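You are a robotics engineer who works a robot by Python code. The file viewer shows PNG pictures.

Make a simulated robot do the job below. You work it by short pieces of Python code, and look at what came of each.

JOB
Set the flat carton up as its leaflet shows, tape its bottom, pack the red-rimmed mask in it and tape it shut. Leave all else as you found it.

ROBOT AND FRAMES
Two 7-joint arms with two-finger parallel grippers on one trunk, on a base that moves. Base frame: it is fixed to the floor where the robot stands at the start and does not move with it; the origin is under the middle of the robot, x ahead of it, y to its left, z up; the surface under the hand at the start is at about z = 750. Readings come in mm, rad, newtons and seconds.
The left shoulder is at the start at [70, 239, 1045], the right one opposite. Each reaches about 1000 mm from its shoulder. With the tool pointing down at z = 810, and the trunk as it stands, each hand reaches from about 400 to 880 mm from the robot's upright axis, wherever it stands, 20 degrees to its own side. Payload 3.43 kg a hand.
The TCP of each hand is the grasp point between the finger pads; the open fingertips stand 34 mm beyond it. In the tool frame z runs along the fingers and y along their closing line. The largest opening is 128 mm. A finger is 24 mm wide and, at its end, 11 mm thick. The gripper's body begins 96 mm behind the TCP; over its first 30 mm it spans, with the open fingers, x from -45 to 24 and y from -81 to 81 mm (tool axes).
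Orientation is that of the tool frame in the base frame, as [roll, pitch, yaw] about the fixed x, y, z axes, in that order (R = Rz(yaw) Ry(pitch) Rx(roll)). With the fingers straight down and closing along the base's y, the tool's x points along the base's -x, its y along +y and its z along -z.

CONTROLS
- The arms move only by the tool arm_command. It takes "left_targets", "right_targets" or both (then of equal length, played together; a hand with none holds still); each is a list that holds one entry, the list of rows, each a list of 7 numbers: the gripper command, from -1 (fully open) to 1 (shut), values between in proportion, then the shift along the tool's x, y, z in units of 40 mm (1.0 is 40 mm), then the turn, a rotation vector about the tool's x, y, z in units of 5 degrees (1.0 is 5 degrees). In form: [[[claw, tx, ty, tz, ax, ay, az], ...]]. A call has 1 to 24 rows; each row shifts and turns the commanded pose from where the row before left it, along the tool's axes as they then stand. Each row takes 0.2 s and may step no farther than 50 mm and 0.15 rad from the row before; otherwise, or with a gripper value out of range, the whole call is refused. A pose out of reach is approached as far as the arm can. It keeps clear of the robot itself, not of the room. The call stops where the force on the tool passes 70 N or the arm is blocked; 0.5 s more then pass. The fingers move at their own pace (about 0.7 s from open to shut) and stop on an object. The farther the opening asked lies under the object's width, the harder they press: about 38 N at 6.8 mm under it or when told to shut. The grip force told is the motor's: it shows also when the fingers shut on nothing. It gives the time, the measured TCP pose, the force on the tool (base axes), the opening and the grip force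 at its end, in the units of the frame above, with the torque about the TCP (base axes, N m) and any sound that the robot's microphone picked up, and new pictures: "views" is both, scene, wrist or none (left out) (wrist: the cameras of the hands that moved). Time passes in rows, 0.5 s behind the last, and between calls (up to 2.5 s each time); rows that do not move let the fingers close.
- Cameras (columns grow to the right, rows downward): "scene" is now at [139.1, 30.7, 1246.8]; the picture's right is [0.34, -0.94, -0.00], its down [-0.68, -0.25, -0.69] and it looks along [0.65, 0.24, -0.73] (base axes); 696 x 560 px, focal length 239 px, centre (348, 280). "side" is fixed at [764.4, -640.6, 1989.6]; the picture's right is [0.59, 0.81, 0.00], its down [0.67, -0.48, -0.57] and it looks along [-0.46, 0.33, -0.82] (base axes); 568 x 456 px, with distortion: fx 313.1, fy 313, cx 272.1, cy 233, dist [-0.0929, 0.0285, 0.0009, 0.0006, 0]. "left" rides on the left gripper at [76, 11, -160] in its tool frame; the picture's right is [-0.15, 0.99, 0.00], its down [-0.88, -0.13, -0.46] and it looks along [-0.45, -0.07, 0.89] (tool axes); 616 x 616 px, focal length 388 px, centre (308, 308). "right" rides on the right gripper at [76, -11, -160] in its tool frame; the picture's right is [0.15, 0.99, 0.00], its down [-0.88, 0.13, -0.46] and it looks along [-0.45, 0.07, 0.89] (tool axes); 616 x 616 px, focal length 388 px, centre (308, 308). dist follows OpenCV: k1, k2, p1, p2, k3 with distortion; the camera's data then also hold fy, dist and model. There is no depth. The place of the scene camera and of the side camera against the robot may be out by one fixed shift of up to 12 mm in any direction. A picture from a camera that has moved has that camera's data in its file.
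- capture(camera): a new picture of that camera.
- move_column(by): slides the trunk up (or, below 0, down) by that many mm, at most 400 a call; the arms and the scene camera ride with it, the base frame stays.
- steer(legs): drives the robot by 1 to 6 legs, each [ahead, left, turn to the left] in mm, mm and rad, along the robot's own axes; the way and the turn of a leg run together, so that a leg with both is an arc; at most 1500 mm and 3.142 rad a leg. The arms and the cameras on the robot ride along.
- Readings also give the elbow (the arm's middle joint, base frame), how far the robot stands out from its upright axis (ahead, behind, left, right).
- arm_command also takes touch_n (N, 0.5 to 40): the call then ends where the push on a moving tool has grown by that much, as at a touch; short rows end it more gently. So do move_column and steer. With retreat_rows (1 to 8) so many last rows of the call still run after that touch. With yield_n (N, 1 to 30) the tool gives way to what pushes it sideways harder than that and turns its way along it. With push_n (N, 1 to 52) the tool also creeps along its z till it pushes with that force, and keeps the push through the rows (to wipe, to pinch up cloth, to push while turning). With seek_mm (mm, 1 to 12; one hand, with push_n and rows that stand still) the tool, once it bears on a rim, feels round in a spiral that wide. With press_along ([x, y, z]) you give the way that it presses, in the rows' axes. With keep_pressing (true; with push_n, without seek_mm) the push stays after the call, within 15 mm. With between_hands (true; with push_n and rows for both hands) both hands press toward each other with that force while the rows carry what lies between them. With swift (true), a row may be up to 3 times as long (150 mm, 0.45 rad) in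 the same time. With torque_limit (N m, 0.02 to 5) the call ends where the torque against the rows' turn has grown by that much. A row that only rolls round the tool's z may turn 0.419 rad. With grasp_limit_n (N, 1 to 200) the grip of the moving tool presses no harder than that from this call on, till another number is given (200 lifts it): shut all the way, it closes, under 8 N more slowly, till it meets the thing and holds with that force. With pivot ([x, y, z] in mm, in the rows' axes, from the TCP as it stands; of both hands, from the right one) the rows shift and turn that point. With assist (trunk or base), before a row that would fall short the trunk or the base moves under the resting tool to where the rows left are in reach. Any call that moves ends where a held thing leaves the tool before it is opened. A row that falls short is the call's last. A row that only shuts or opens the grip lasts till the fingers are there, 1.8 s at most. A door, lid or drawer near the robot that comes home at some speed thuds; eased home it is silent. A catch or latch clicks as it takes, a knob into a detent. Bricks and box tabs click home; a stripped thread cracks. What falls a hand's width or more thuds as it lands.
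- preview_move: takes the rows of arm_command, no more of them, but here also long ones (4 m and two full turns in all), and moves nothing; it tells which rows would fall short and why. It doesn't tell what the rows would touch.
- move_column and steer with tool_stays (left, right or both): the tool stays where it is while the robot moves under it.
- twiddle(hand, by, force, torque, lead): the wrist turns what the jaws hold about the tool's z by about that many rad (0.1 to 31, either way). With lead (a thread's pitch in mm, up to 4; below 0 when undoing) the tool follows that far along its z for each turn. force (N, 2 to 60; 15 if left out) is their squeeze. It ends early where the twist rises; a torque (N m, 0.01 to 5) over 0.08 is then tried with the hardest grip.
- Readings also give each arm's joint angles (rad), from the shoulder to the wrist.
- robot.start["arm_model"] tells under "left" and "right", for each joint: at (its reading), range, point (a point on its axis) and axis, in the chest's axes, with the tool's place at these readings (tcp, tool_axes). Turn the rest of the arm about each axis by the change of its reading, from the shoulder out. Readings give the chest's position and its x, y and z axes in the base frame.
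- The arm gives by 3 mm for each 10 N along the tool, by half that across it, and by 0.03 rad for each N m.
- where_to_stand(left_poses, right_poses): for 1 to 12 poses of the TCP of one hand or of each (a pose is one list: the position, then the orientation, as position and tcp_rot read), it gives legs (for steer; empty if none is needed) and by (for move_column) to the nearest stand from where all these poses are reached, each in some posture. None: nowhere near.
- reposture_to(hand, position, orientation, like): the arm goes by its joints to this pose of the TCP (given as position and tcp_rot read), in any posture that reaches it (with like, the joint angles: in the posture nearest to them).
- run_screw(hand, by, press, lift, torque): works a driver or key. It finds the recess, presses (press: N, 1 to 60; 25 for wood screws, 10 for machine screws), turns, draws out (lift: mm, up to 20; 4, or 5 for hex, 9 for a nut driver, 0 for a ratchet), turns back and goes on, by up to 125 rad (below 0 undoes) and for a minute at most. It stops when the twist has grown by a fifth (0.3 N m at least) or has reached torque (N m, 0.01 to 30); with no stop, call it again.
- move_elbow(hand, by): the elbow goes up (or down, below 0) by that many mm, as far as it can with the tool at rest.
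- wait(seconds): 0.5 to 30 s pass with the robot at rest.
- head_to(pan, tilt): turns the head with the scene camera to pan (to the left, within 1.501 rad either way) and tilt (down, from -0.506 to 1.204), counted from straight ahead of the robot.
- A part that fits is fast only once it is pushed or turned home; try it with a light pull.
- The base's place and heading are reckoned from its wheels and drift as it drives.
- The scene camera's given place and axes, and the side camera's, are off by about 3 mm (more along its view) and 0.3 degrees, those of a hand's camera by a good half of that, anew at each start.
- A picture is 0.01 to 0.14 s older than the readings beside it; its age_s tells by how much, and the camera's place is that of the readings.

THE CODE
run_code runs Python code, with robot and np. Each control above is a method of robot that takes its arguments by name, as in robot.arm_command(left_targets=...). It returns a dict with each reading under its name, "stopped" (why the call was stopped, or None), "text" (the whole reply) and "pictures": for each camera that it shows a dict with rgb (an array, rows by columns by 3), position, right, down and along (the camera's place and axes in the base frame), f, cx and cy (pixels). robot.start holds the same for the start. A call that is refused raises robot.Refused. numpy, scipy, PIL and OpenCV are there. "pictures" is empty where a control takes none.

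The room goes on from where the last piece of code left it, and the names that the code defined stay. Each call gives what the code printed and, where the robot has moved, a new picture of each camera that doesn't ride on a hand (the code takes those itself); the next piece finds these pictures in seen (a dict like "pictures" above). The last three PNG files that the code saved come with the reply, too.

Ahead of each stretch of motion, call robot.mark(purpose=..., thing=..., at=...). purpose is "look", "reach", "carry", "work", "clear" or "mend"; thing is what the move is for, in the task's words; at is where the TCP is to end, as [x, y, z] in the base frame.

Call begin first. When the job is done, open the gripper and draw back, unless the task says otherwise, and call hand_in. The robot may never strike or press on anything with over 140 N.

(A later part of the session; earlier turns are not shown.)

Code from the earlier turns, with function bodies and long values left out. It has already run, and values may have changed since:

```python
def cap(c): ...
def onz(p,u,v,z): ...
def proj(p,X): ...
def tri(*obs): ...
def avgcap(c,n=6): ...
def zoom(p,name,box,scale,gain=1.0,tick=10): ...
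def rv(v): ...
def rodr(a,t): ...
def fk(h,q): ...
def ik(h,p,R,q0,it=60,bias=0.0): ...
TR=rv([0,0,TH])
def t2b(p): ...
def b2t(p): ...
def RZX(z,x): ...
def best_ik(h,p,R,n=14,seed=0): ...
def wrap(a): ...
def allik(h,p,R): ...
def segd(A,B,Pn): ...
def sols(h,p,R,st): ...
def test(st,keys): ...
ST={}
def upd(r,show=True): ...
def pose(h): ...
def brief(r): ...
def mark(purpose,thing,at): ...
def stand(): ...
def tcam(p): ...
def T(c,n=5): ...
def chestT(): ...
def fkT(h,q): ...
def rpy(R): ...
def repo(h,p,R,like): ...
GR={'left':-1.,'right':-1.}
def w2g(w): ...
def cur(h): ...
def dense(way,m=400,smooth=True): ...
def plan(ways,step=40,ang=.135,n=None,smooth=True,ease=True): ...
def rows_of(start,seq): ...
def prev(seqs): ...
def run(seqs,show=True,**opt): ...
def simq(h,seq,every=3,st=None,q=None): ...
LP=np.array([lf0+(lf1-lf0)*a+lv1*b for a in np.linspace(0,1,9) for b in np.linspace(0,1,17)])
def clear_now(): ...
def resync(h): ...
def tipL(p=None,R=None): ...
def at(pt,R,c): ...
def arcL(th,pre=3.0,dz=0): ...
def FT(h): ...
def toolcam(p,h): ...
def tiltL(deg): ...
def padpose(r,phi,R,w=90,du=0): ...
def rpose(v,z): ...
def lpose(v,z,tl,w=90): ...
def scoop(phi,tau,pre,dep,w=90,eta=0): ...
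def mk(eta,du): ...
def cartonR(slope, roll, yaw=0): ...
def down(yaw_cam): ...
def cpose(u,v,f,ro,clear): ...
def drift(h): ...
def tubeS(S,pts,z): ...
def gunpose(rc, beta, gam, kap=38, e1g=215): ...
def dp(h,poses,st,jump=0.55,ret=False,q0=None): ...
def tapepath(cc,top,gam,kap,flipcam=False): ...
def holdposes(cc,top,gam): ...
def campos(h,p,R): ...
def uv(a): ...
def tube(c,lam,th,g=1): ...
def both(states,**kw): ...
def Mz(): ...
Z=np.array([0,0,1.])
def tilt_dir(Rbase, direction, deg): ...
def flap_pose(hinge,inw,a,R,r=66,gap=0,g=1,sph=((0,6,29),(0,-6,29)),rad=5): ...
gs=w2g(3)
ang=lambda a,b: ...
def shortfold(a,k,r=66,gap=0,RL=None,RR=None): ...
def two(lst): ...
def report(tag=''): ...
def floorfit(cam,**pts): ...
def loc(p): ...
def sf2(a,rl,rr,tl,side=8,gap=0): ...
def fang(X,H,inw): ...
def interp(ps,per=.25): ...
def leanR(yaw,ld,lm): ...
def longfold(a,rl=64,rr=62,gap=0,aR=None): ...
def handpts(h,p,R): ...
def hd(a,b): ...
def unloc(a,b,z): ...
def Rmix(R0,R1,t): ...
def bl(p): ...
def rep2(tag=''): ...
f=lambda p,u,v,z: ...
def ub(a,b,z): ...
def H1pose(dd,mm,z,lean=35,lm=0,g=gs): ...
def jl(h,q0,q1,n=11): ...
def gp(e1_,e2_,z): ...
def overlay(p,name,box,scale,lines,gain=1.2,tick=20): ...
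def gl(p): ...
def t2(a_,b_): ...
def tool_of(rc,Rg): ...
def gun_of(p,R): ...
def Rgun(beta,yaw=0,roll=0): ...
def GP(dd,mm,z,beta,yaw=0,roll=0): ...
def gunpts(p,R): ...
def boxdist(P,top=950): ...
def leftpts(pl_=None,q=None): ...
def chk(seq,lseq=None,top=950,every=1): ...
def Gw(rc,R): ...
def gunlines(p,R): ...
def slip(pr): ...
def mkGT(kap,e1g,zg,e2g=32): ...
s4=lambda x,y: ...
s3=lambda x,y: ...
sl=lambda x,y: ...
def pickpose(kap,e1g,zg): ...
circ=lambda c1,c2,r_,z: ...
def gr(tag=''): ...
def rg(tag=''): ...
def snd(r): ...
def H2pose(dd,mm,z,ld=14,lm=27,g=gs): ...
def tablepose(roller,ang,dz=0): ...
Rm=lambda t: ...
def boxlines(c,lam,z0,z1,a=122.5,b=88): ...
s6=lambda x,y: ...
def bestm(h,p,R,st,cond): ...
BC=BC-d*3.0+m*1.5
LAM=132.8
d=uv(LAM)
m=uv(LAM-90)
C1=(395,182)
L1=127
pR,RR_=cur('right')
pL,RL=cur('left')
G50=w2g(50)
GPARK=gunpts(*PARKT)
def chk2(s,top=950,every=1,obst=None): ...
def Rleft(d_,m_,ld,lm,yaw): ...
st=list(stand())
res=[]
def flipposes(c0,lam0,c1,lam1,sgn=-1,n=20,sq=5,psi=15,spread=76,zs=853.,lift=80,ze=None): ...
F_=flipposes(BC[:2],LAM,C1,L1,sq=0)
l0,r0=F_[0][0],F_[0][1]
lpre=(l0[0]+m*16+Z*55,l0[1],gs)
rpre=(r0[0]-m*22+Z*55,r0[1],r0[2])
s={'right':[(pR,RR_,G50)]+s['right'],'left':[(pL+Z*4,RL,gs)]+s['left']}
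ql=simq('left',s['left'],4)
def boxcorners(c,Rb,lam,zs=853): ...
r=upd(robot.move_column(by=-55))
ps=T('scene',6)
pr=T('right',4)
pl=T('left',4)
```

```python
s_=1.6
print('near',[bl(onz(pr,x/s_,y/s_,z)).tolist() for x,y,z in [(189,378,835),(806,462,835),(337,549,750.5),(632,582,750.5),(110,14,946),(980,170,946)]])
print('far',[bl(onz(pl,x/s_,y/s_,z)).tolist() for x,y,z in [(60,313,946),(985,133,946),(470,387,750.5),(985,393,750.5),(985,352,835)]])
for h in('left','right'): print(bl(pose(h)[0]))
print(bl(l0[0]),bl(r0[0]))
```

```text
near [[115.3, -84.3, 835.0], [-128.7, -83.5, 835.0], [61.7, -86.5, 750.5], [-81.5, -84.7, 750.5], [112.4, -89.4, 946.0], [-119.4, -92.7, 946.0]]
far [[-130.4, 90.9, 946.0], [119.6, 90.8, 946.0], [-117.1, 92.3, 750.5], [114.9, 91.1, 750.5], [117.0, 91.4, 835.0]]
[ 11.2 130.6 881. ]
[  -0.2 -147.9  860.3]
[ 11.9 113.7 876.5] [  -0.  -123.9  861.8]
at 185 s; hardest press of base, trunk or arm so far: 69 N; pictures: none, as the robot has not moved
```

```python
BC=BC-d*4+m*2.5
ZP=858.
def FP(sq,**k): return flipposes(BC[:2],LAM,C1,L1,sq=sq,zs=ZP,lift=95,**k)
seq=[FP(sq_)[0] for sq_ in (-7,-1,3,5,5)]
mark('reach','carton',seq[-1][1][0])
r=run(two(seq),show=False); snd(r)
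def rep3(tag=''):
    o=[]
    for h in('left','right'):
        F=FT(h);Tq=np.array(ST[h+'_torque'])@TR; o.append('%s err %s F %s T %s'%(h,np.round((pose(h)[0]-cur(h)[0])@np.c_[d,m,Z],1),np.round([F@d,F@m,F[2]],1),np.round([Tq@d,Tq@m,Tq[2]],2).tolist()))
    print(tag,' || '.join(o))
rep3()
F_=FP(5,n=22); prev(two(F_[1:]))
pr=T('right',3); zoom(pr,'r.png',(0,0,616,460),1.4,1.3,50)
pl=T('left',3); zoom(pl,'l.png',(0,0,616,460),1.4,1.3,50)
```

```text
left err [2.3 6.6 0.6] F [-0.5 10.7 -1.4] T [-0.31, 0.01, 0.18] || right err [-1.4 -3.3  1.6] F [  1.3 -12.6   2.9] T [-0.13, -0.09, 0.21]
rows 22 | every row is in reach
at 186 s; hardest press of base, trunk or arm so far: 69 N; pictures: scene, side, r.png, l.png
```

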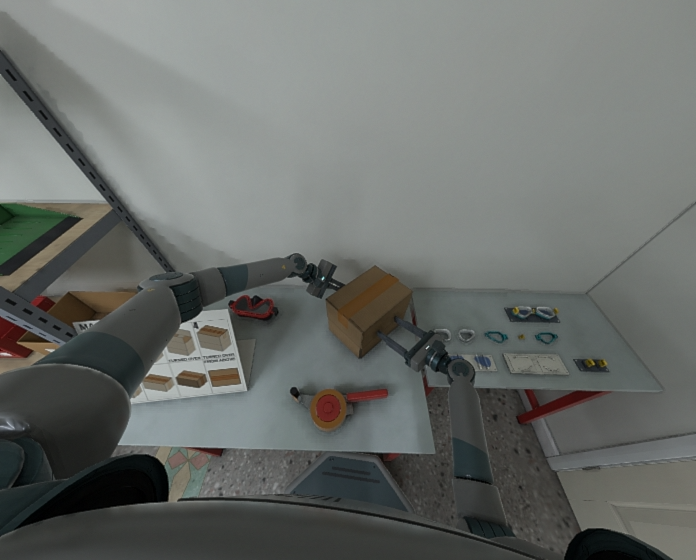

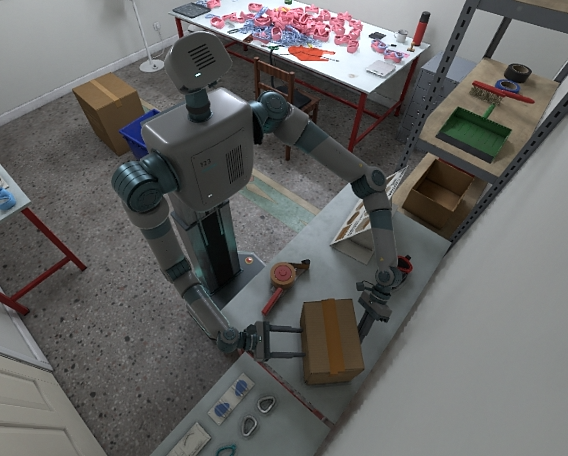

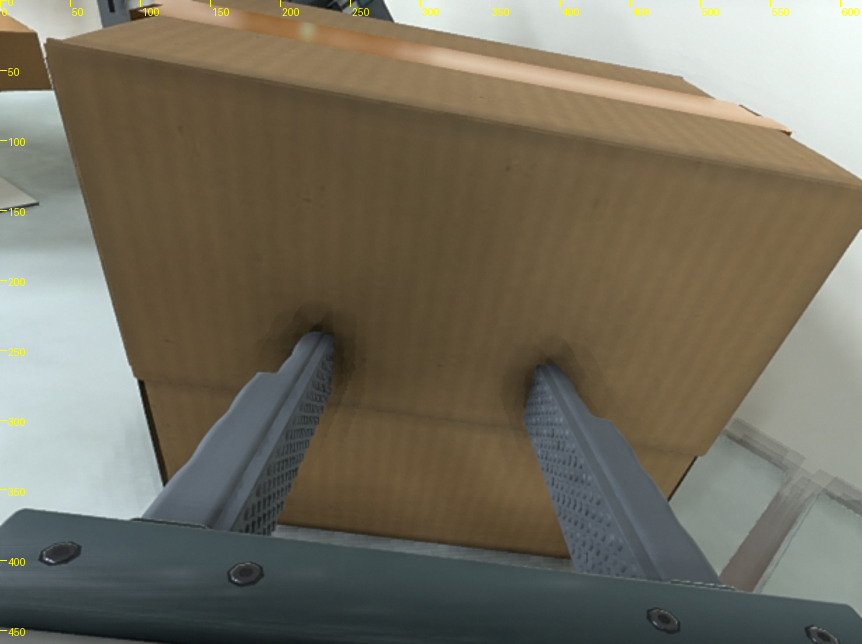

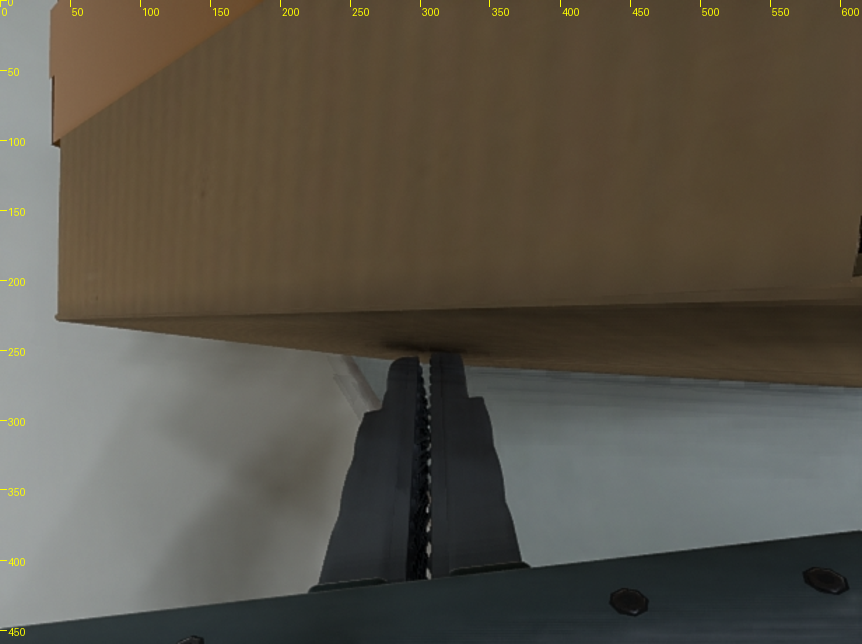

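```python
F_=FP(5.5,n=38)
rows=rows_of(cur('right'),[x[1] for x in F_[1:]]); print(max(np.linalg.norm(x[4:])*np.radians(5) for x in rows))
mark('carry','carton, turned over',F_[-1][1][0])
r=run(two(F_[1:11]),show=False); snd(r); rep3(); print(ST['left_joint angles'],ST['right_joint angles']); clear_now()
ps=T('scene',3)
def bxl(x):
    B_=boxcorners(*x[2:5],zs=ZP); I=[(0,1),(2,3),(4,5),(6,7),(0,2),(1,3),(4,6),(5,7),(0,4),(1,5),(2,6),(3,7)]; return [[B_[i]-np.array([7,-3,0]),B_[j]-np.array([7,-3,0])] for i,j in I]
overlay(ps,'s1.png',(270,210,470,410),4.5,bxl(F_[10]),1.3,10)
pr=T('right',3); zoom(pr,'r.png',(0,0,616,460),1.4,1.3,50)
```

```text
0.1300754424205628
 left err [ 1.3  8.8 -1.2] F [-1.9 11.7 -0.6] T [-0.31, -0.02, 0.2] || right err [ 0.4 -3.7  0.2] F [  0.1 -11.9  -0.3] T [0.03, 0.01, 0.1]
[1.126, 0.602, -1.546, 1.349, -1.272, 0.616, -1.817] [-0.15, 0.044, -0.026, 1.895, 1.126, -0.77, 1.525]
leaflet clearance left 176.0 132.0
at 189 s; hardest press of base, trunk or arm so far: 69 N; pictures: scene, side, s1.png, r.png
```

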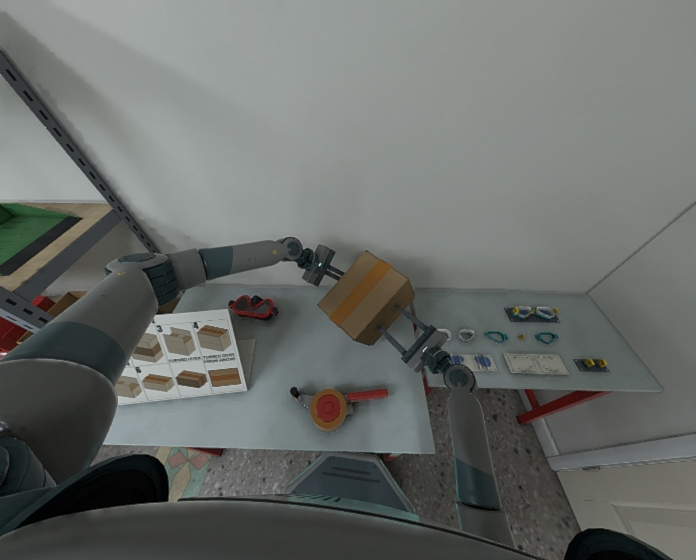

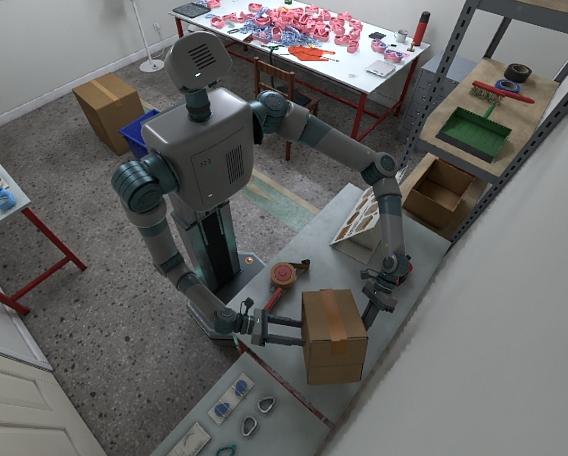

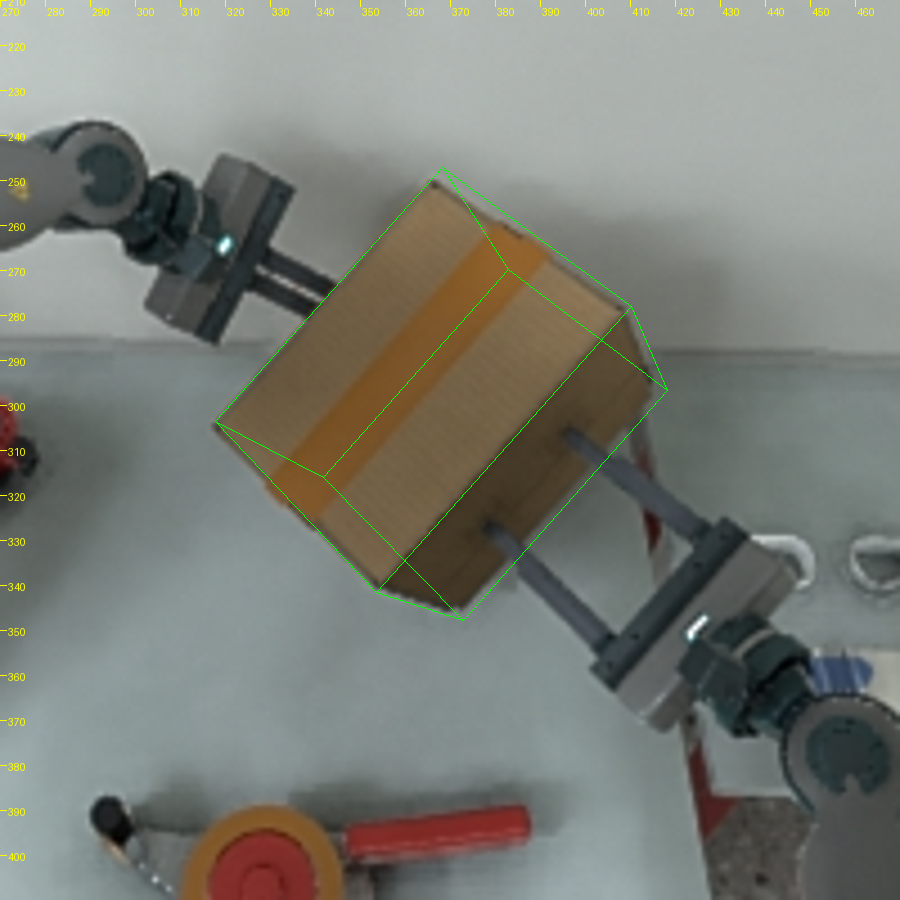

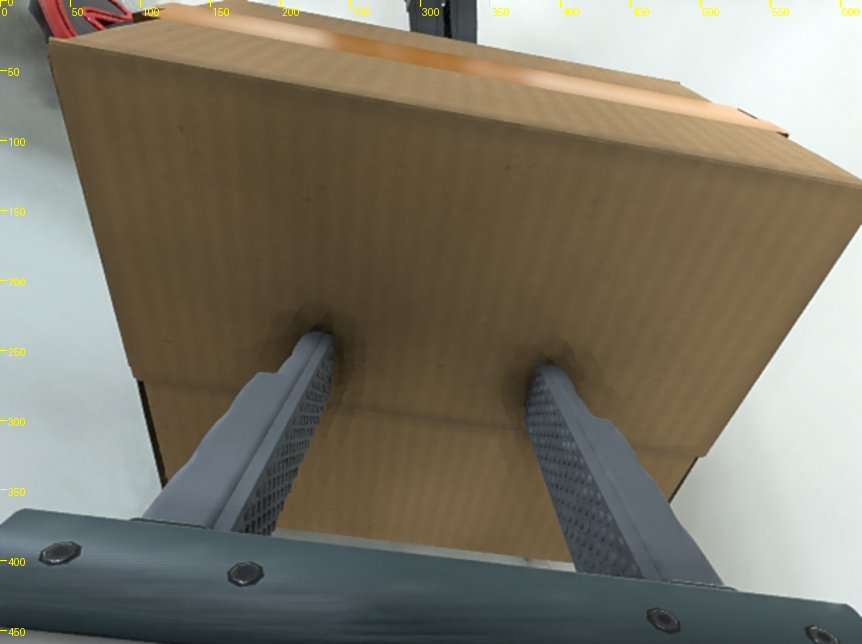

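```python
r=run(two(F_[11:35]),show=False); snd(r); rep3(); print(ST['left_joint angles'],ST['right_joint angles']); clear_now()
print(boxcorners(*F_[34][2:5],zs=ZP)[:,2].min())
ps=T('scene',3)
overlay(ps,'s1.png',(270,210,470,410),4.5,bxl(F_[34]),1.3,10)
pr=T('right',3); zoom(pr,'r.png',(0,0,616,460),1.4,1.3,50)
```

```text
left err [-0.2  7.2  1.4] F [-2.1 12.9 -1.5] T [-0.34, -0.11, 0.21] || right err [ 0.9 -3.1  0.5] F [  2.1 -13.3   0.5] T [-0.09, 0.01, 0.18]
[1.038, 0.527, -1.475, 1.194, -1.197, 0.691, -2.042] [-0.122, 0.3, -0.3, 1.822, 1.159, -0.49, -0.944]
leaflet clearance left 143.0 99.0
792.6669368693757
at 194 s; hardest press of base, trunk or arm so far: 69 N; pictures: scene, side, s1.png, r.png
```

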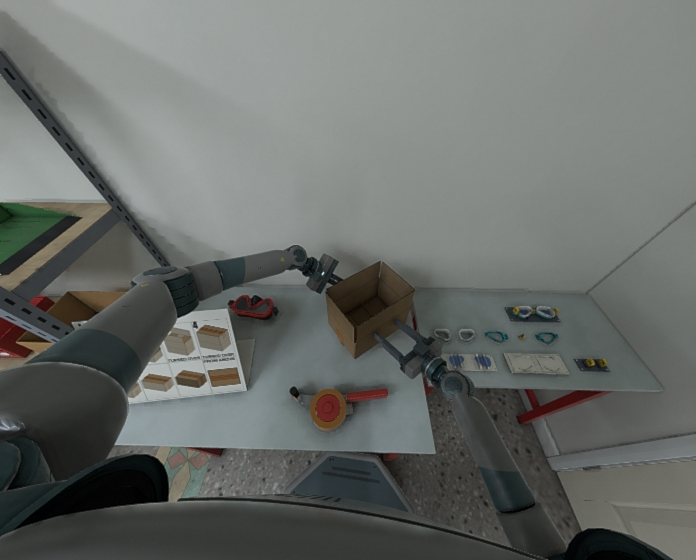

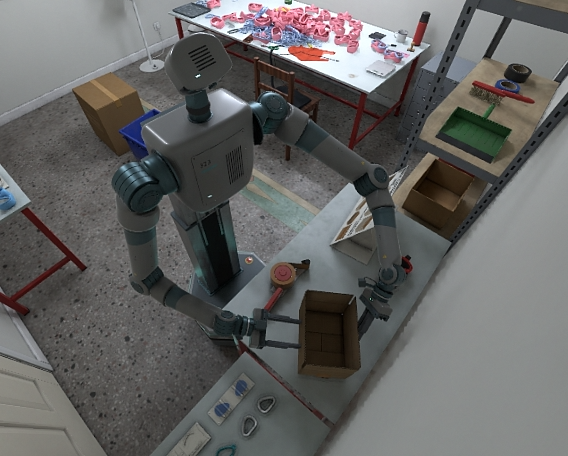

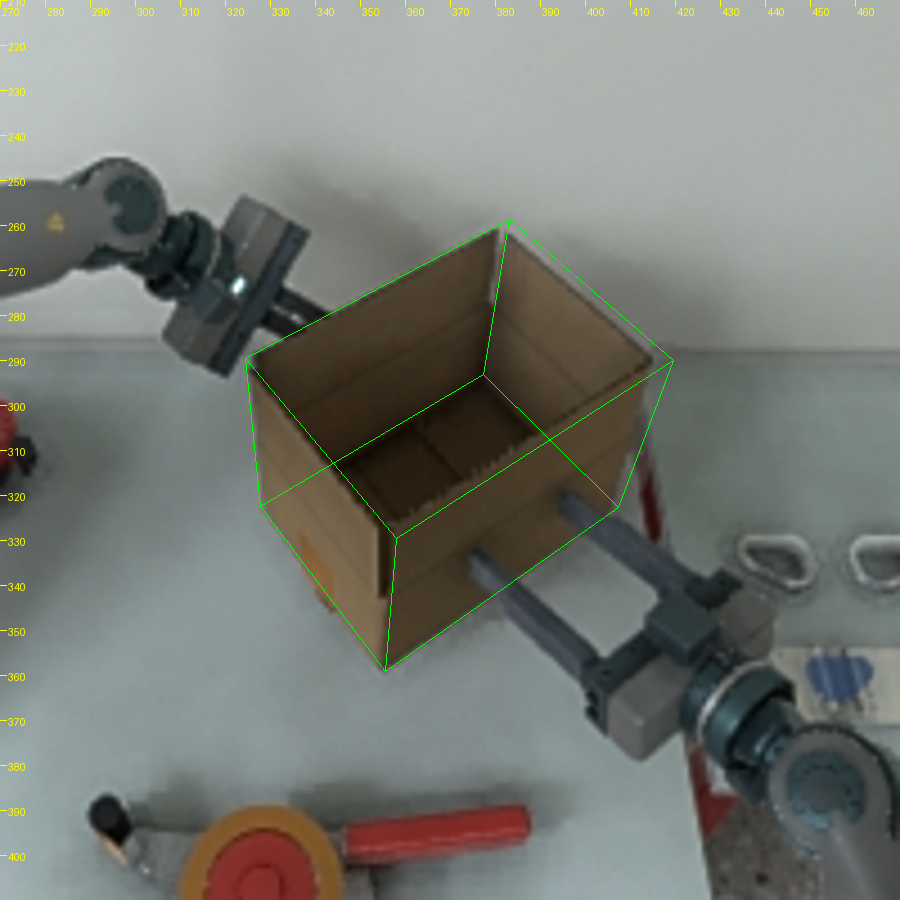

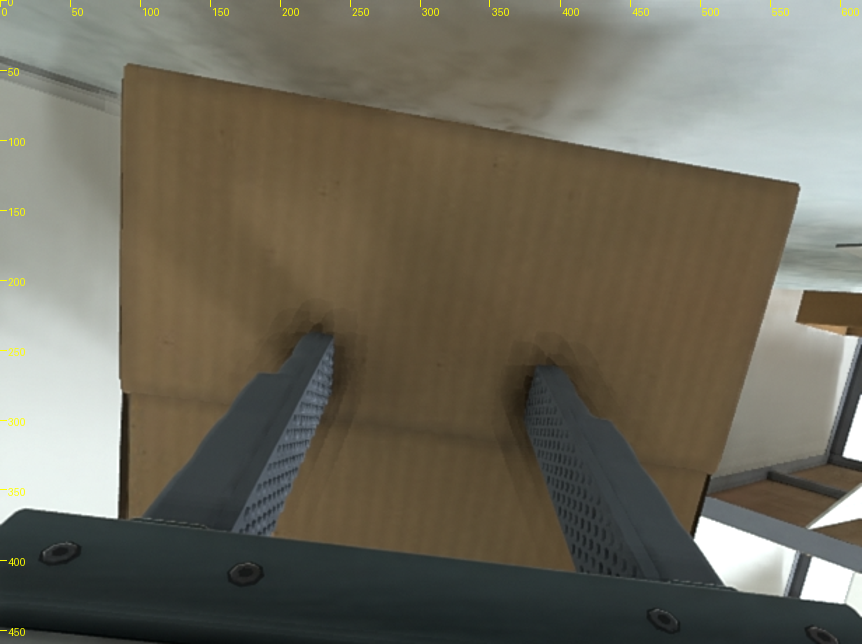

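```python
e_=F_[-1]
seq=[((e_[0][0]+Z*z_,e_[0][1],gs),(e_[1][0]+Z*z_,e_[1][1],e_[1][2])) for z_ in (32,20,11,5,1,-1)]
r=run(two(seq),show=False); snd(r)
BC=np.array([*C1,0.]);LAM=L1;d=uv(LAM);m=uv(LAM-90)
rep3(); clear_now()
pr=T('right',3); zoom(pr,'r.png',(0,0,616,460),1.4,1.3,50)
```

```text
left err [1.1 5.4 3.7] F [ 0.3 11.4  5.6] T [-0.11, -0.07, 0.21] || right err [-0.1 -3.7  0.7] F [  0.6 -14.4   4.3] T [-0.18, -0.0, 0.14]
leaflet clearance left 123.0 78.0
at 196 s; hardest press of base, trunk or arm so far: 69 N; pictures: scene, side, r.png
```

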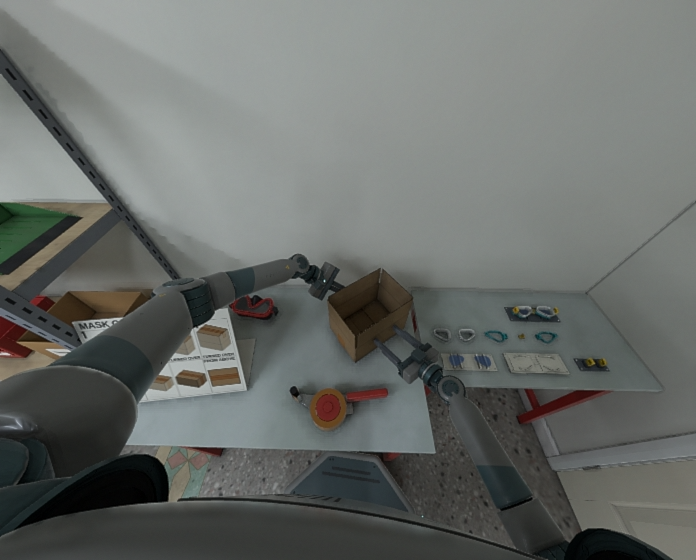

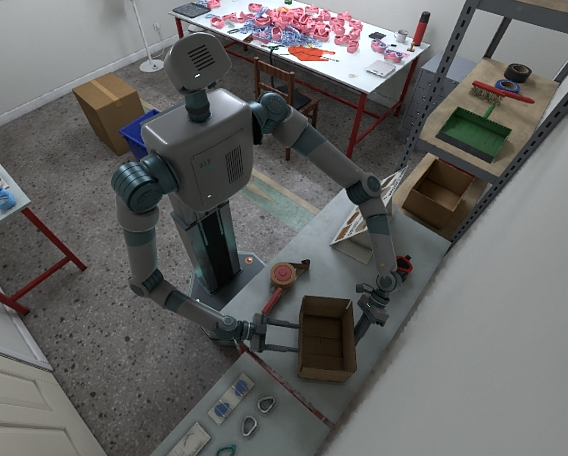

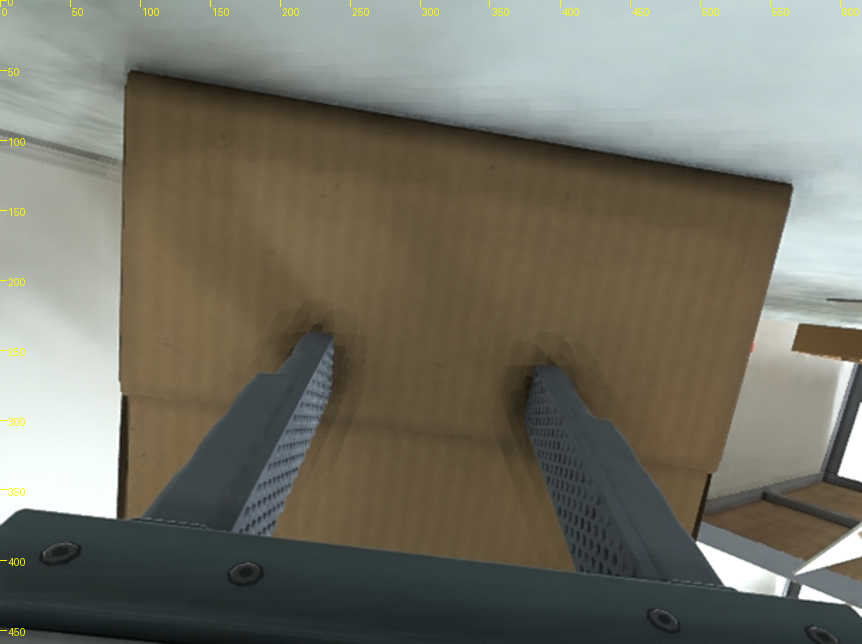

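```python
pL,RL=cur('left');pR,RR_=cur('right')
mark('clear','carton',pR-m*32+Z*6)
seq=[((pL+m*a_+Z*z_,RL,gs),(pR-m*b_+Z*z_,RR_,GR['right'])) for a_,b_,z_ in ((3,3,3),(9,9,4),(18,22,6),(24,32,8))]
r=run(two(seq),show=False); snd(r); rep3(); clear_now(); print(ST['left_joint angles'],b2t(ST['left_elbow']))
ps=T('scene',8); zoom(ps,'s1.png',(215,275,295,335),12,1.4,10); zoom(ps,'s3.png',(310,255,430,375),8,1.4,10)
pd=T('side',8); zoom(pd,'s2.png',(285,240,425,395),6.5,1.5,10)
```

```text
left err [ 2.1 -0.7 -1.2] F [-0.4  0.6  0.1] T [-0.02, 0.01, 0.0] || right err [1.5 1.6 0.8] F [ 0.5 -0.5  0.1] T [0.01, 0.02, -0.03]
leaflet clearance left 122.0 79.0
[0.977, 0.447, -1.391, 0.976, -1.115, 0.787, -2.253] [ 208.5  606.3 1166.6]
at 198 s; hardest press of base, trunk or arm so far: 69 N; pictures: scene, side, s1.png, s3.png, s2.png
```

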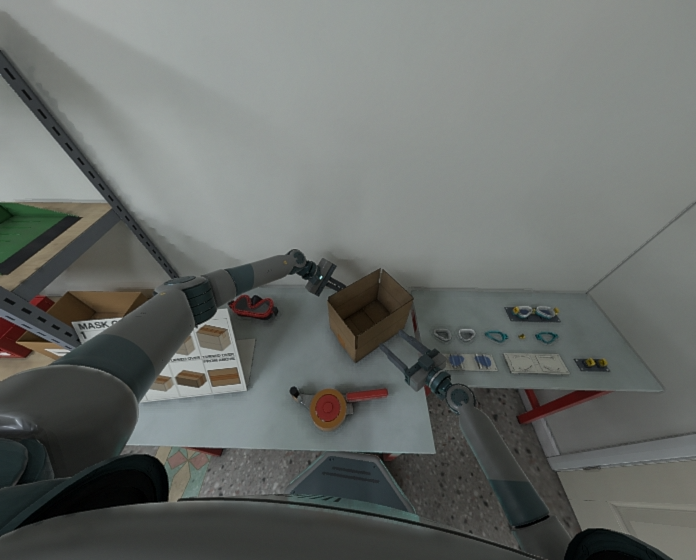

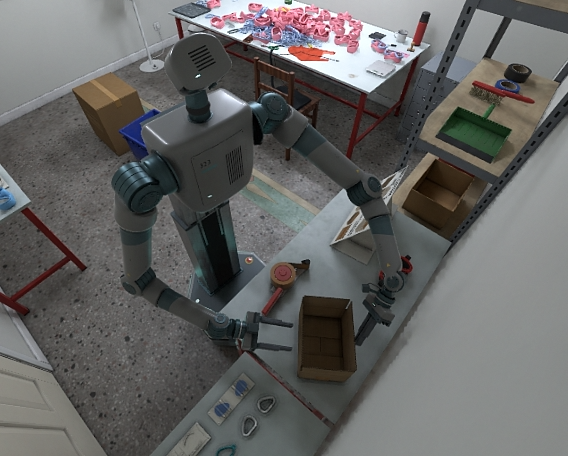

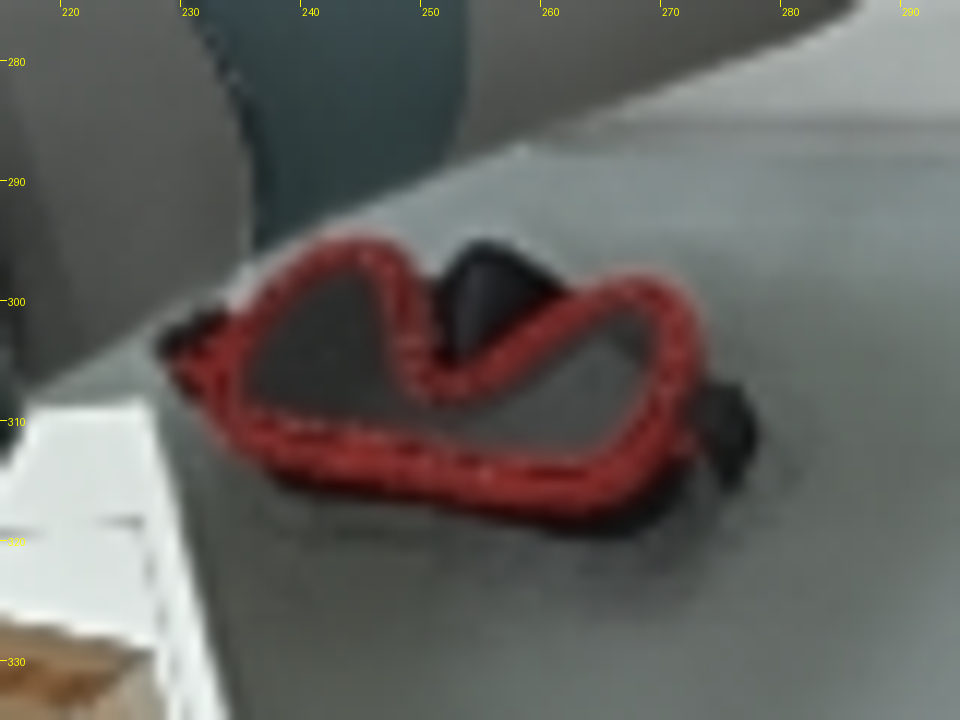

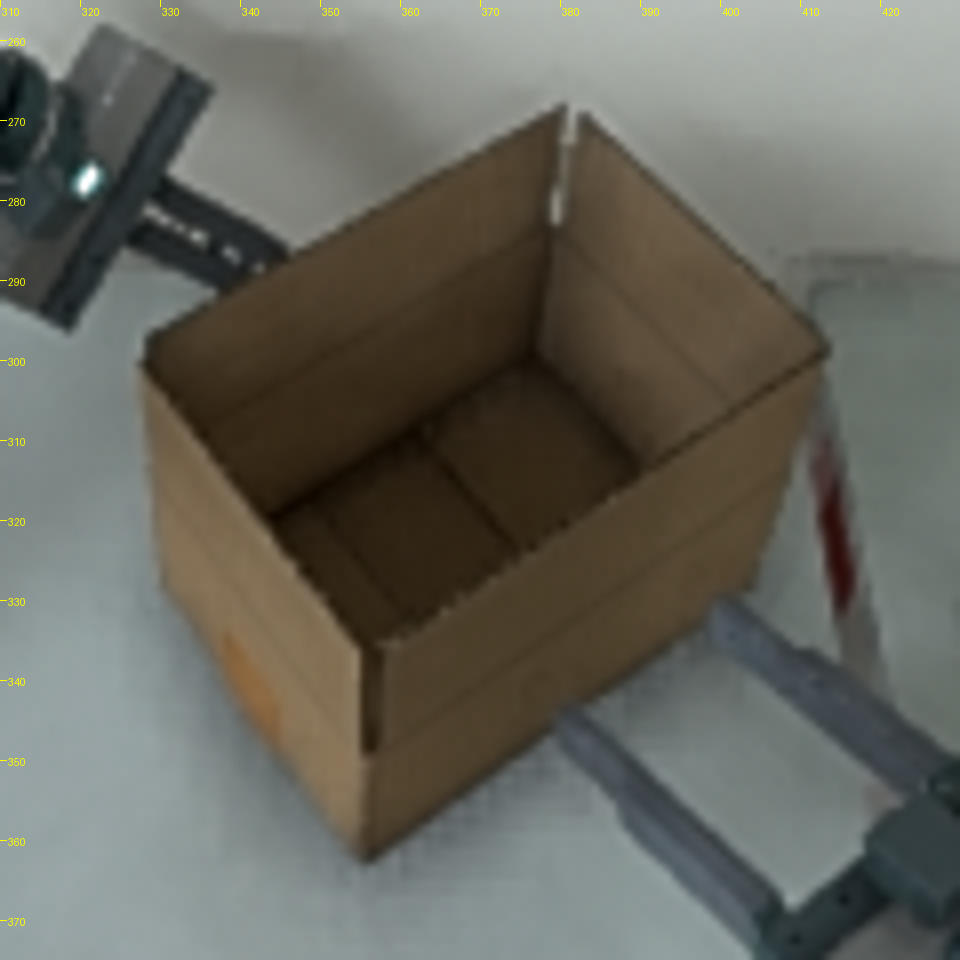

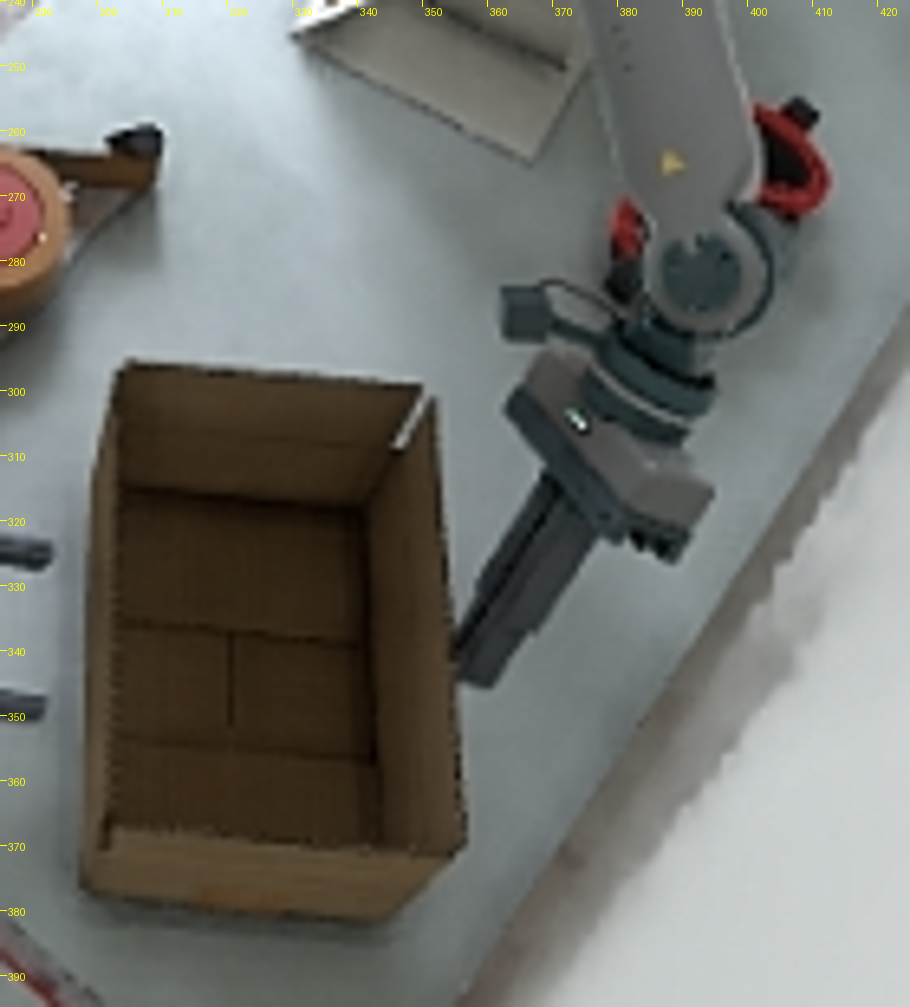

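```python
off=np.array([7,-3,0]); s12=lambda x,y:(215+x/12,275+y/12)
for nm,q_,z in [('lobe L apex',(362,240),802),('lobe R apex',(645,278),802),('brow L',(270,445),802),('brow R',(580,487),802),('buckle R',(730,420),795),('buckle L',(190,340),795),('notch',(445,390),802)]:
    print(nm,np.round(onz(ps,*s12(*q_),z)+off))
s8=lambda x,y:(310+x/8,255+y/8)
for nm,q_,z in [('far flap +d',(150,338),948),('far flap -d',(565,104),948),('near flap -d',(830,348),948),('near flap +d',(385,646),948),('end flap +d far',(141,365),944.5),('end flap +d near',(362,650),944.5),('end -d far',(582,112),944.5),('bottom near +d',(370,862),750.5)]:
    print(nm,bl(onz(ps,*s8(*q_),z)+off))
p,R=pose('left')
body=[[p+R@np.array([x,y,z],float) for y,z in[(-81,-96),(81,-96),(81,-150),(-81,-150),(-81,-96)]] for x in (24,-24)]
overlay(pd,'s2.png',(350,275,410,350),13,body,1.5,10)
overlay(ps,'s1.png',(295,245,355,305),14,[[x-off for x in L_] for L_ in body],1.5,10)
```

```text
lobe L apex [505. 686. 802.]
lobe R apex [491. 585. 802.]
brow L [421. 690. 802.]
brow R [408. 585. 802.]
buckle R [439. 546. 795.]
buckle L [467. 735. 795.]
notch [444. 640. 802.]
far flap +d [114.4  83.2 948. ]
far flap -d [-114.1   85.9  948. ]
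near flap -d [-111.7  -84.5  948. ]
near flap +d [120.1 -86.  948. ]
end flap +d far [123.7  76.  944.5]
end flap +d near [126.8 -81.  944.5]
end -d far [-119.6   79.8  944.5]
bottom near +d [121.  -86.4 750.5]
at 198 s; hardest press of base, trunk or arm so far: 69 N; pictures: s2.png, s1.png
```

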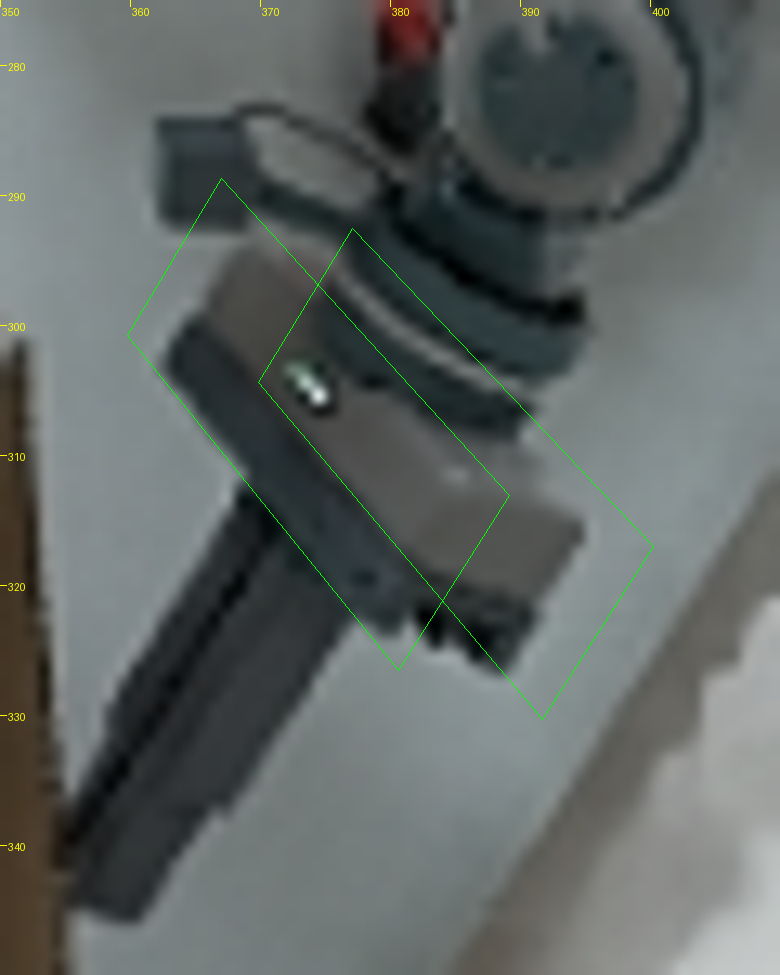

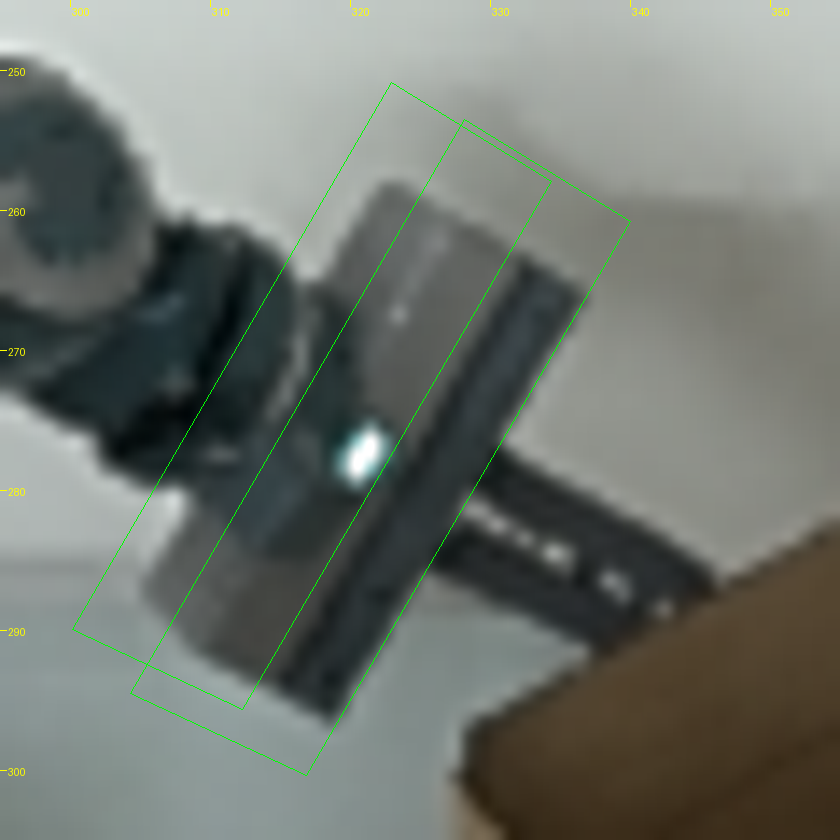

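```python
pL,RL=cur('left')
RM=down(-97); G120=w2g(122)
hov=np.array([459,655,915.])
s=plan({'left':[(pL+m*6+d*45+Z*45,Rmix(RL,RM,.15),w2g(20)),(np.array([455,480,950.]),Rmix(RL,RM,.65),w2g(80)),(hov,RM,G120)]},step=42)
for x in s['left'][::2]:
    Lp=handpts('left',*x[:2]); print(np.round(x[0]),'box %.0f umax %.0f leaf %.0f'%(boxdist(Lp),Lp[:,0].max(),np.linalg.norm(Lp[:,None]-LP[None],axis=-1).min()))
q_=simq('left',s['left'],3); simq('left',[(np.array([463,688,800.]),RM,0)],1,q=q_); simq('left',[(np.array([450,585,800.]),RM,0)],1,q=q_)
for tgt in ([463,688,800.],[450,585,800.],hov):
    Q,E,W,M,cl=sols('left',np.array(tgt),RM,stand()); print(tgt,[(int(E[i][2]),int(E[i][1]),int(cl[i])) for i in np.argsort(E[:,2]) if E[i][1]>W[1]-60][::4])
prev(s)
```

```text
[486. 281. 886.] box 19 umax 566 leaf 186
[466. 338. 927.] box 39 umax 546 leaf 171
[458. 411. 945.] box 80 umax 539 leaf 125
[455. 487. 950.] box 148 umax 538 leaf 98
[455. 563. 941.] box 216 umax 540 leaf 86
[458. 637. 921.] box 243 umax 543 leaf 80
   0 [486. 281. 886.] [1.02, 0.5, -1.45, 1.07, -1.15, 0.76, -2.14] m0.86 E [ 211.  624. 1183.] W [ 468.  446. 1053.] cl88 
   3 [461. 374. 937.] [1.13, 0.72, -1.51, 1.43, -1.53, 0.85, -1.47] m1.05 E [ 196.  708. 1241.] W [ 434.  490. 1141.] cl132 
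   6 [455. 487. 950.] [1.15, 0.84, -1.46, 1.47, -1.69, 1.1, -1.22] m0.91 E [ 174.  748. 1262.] W [ 434.  548. 1177.] cl155 
   9 [456. 600. 932.] [1.1, 0.89, -1.4, 1.34, -1.76, 1.25, -1.22] m0.76 E [ 157.  765. 1258.] W [ 448.  619. 1167.] cl150 
   11 [459. 655. 915.] [1.07, 0.88, -1.36, 1.22, -1.81, 1.29, -1.26] m0.71 E [ 154.  764. 1250.] W [ 459.  655. 1151.] cl141 
   0 [463. 688. 800.] [0.97, 0.74, -1.41, 0.83, -1.74, 1.09, -1.5] m0.80 E [ 167.  716. 1197.] W [ 463.  688. 1036.] cl61 
   0 [450. 585. 800.] [0.94, 0.7, -1.39, 1.07, -1.89, 1.14, -1.2] m0.87 E [ 170.  702. 1185.] W [ 450.  585. 1036.] cl50 
[463, 688, 800.0] [(1090, 630, 7), (1111, 666, 18), (1142, 695, 33), (1178, 712, 51), (1215, 715, 69), (1249, 704, 84), (1275, 680, 95), (1291, 646, 101)]
[450, 585, 800.0] [(1044, 526, 11), (1052, 582, -4), (1077, 633, -1), (1114, 673, 16), (1160, 696, 38), (1209, 701, 59), (1256, 687, 76), (1293, 655, 88), (1318, 609, 96), (1326, 540, 101)]
[459. 655. 915.] [(1075, 595, 53), (1096, 656, 64), (1136, 709, 86), (1189, 746, 113), (1249, 763, 140), (1310, 759, 159), (1363, 733, 168), (1403, 688, 170), (1424, 631, 170)]
rows 12 | every row is in reach
at 198 s; hardest press of base, trunk or arm so far: 69 N; pictures: scene, side
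```

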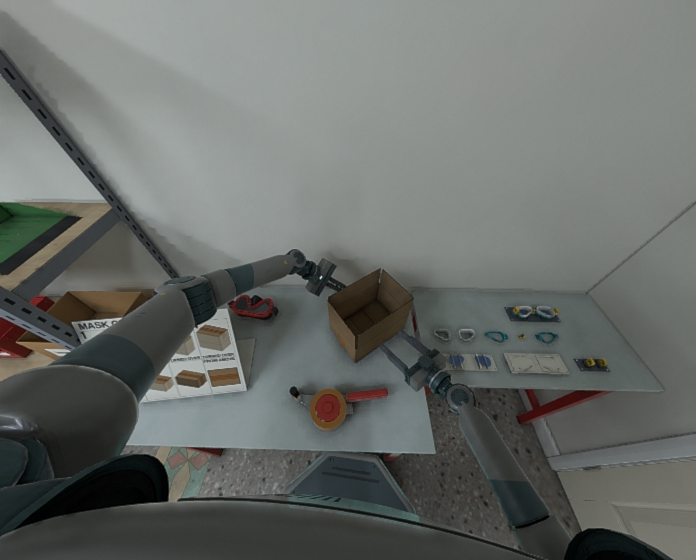

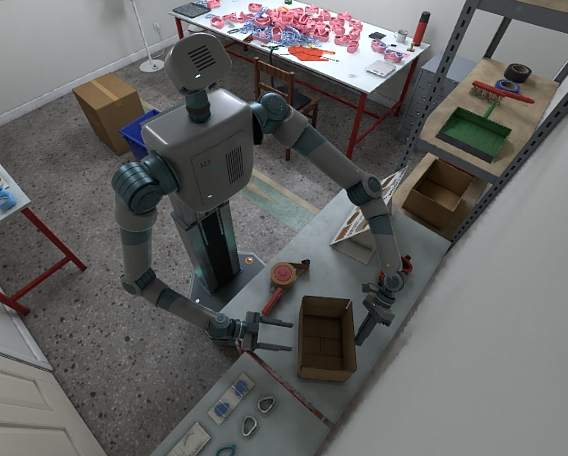

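```python
mark('reach','red-rimmed mask',[463,688,800])
pm1=None
r=run({'left':s['left'][:8]},show=False); snd(r); pm1=T('left',4)
r=run({'left':s['left'][8:]},show=False); snd(r); clear_now(); print(ST['left_joint angles'],b2t(ST['left_elbow']))
pm2=T('left',5)
zoom(pm1,'l1.png',(0,0,616,460),1.6,1.4,50); zoom(pm2,'l.png',(100,0,516,420),2.4,1.4,20)
```

```text
leaflet clearance left 262.0 160.0
[1.374, 0.876, -1.915, 1.246, -1.525, 1.061, -1.22] [ 176.2  764.6 1314.5]
at 202 s; hardest press of base, trunk or arm so far: 69 N; pictures: scene, side, l1.png, l.png
```

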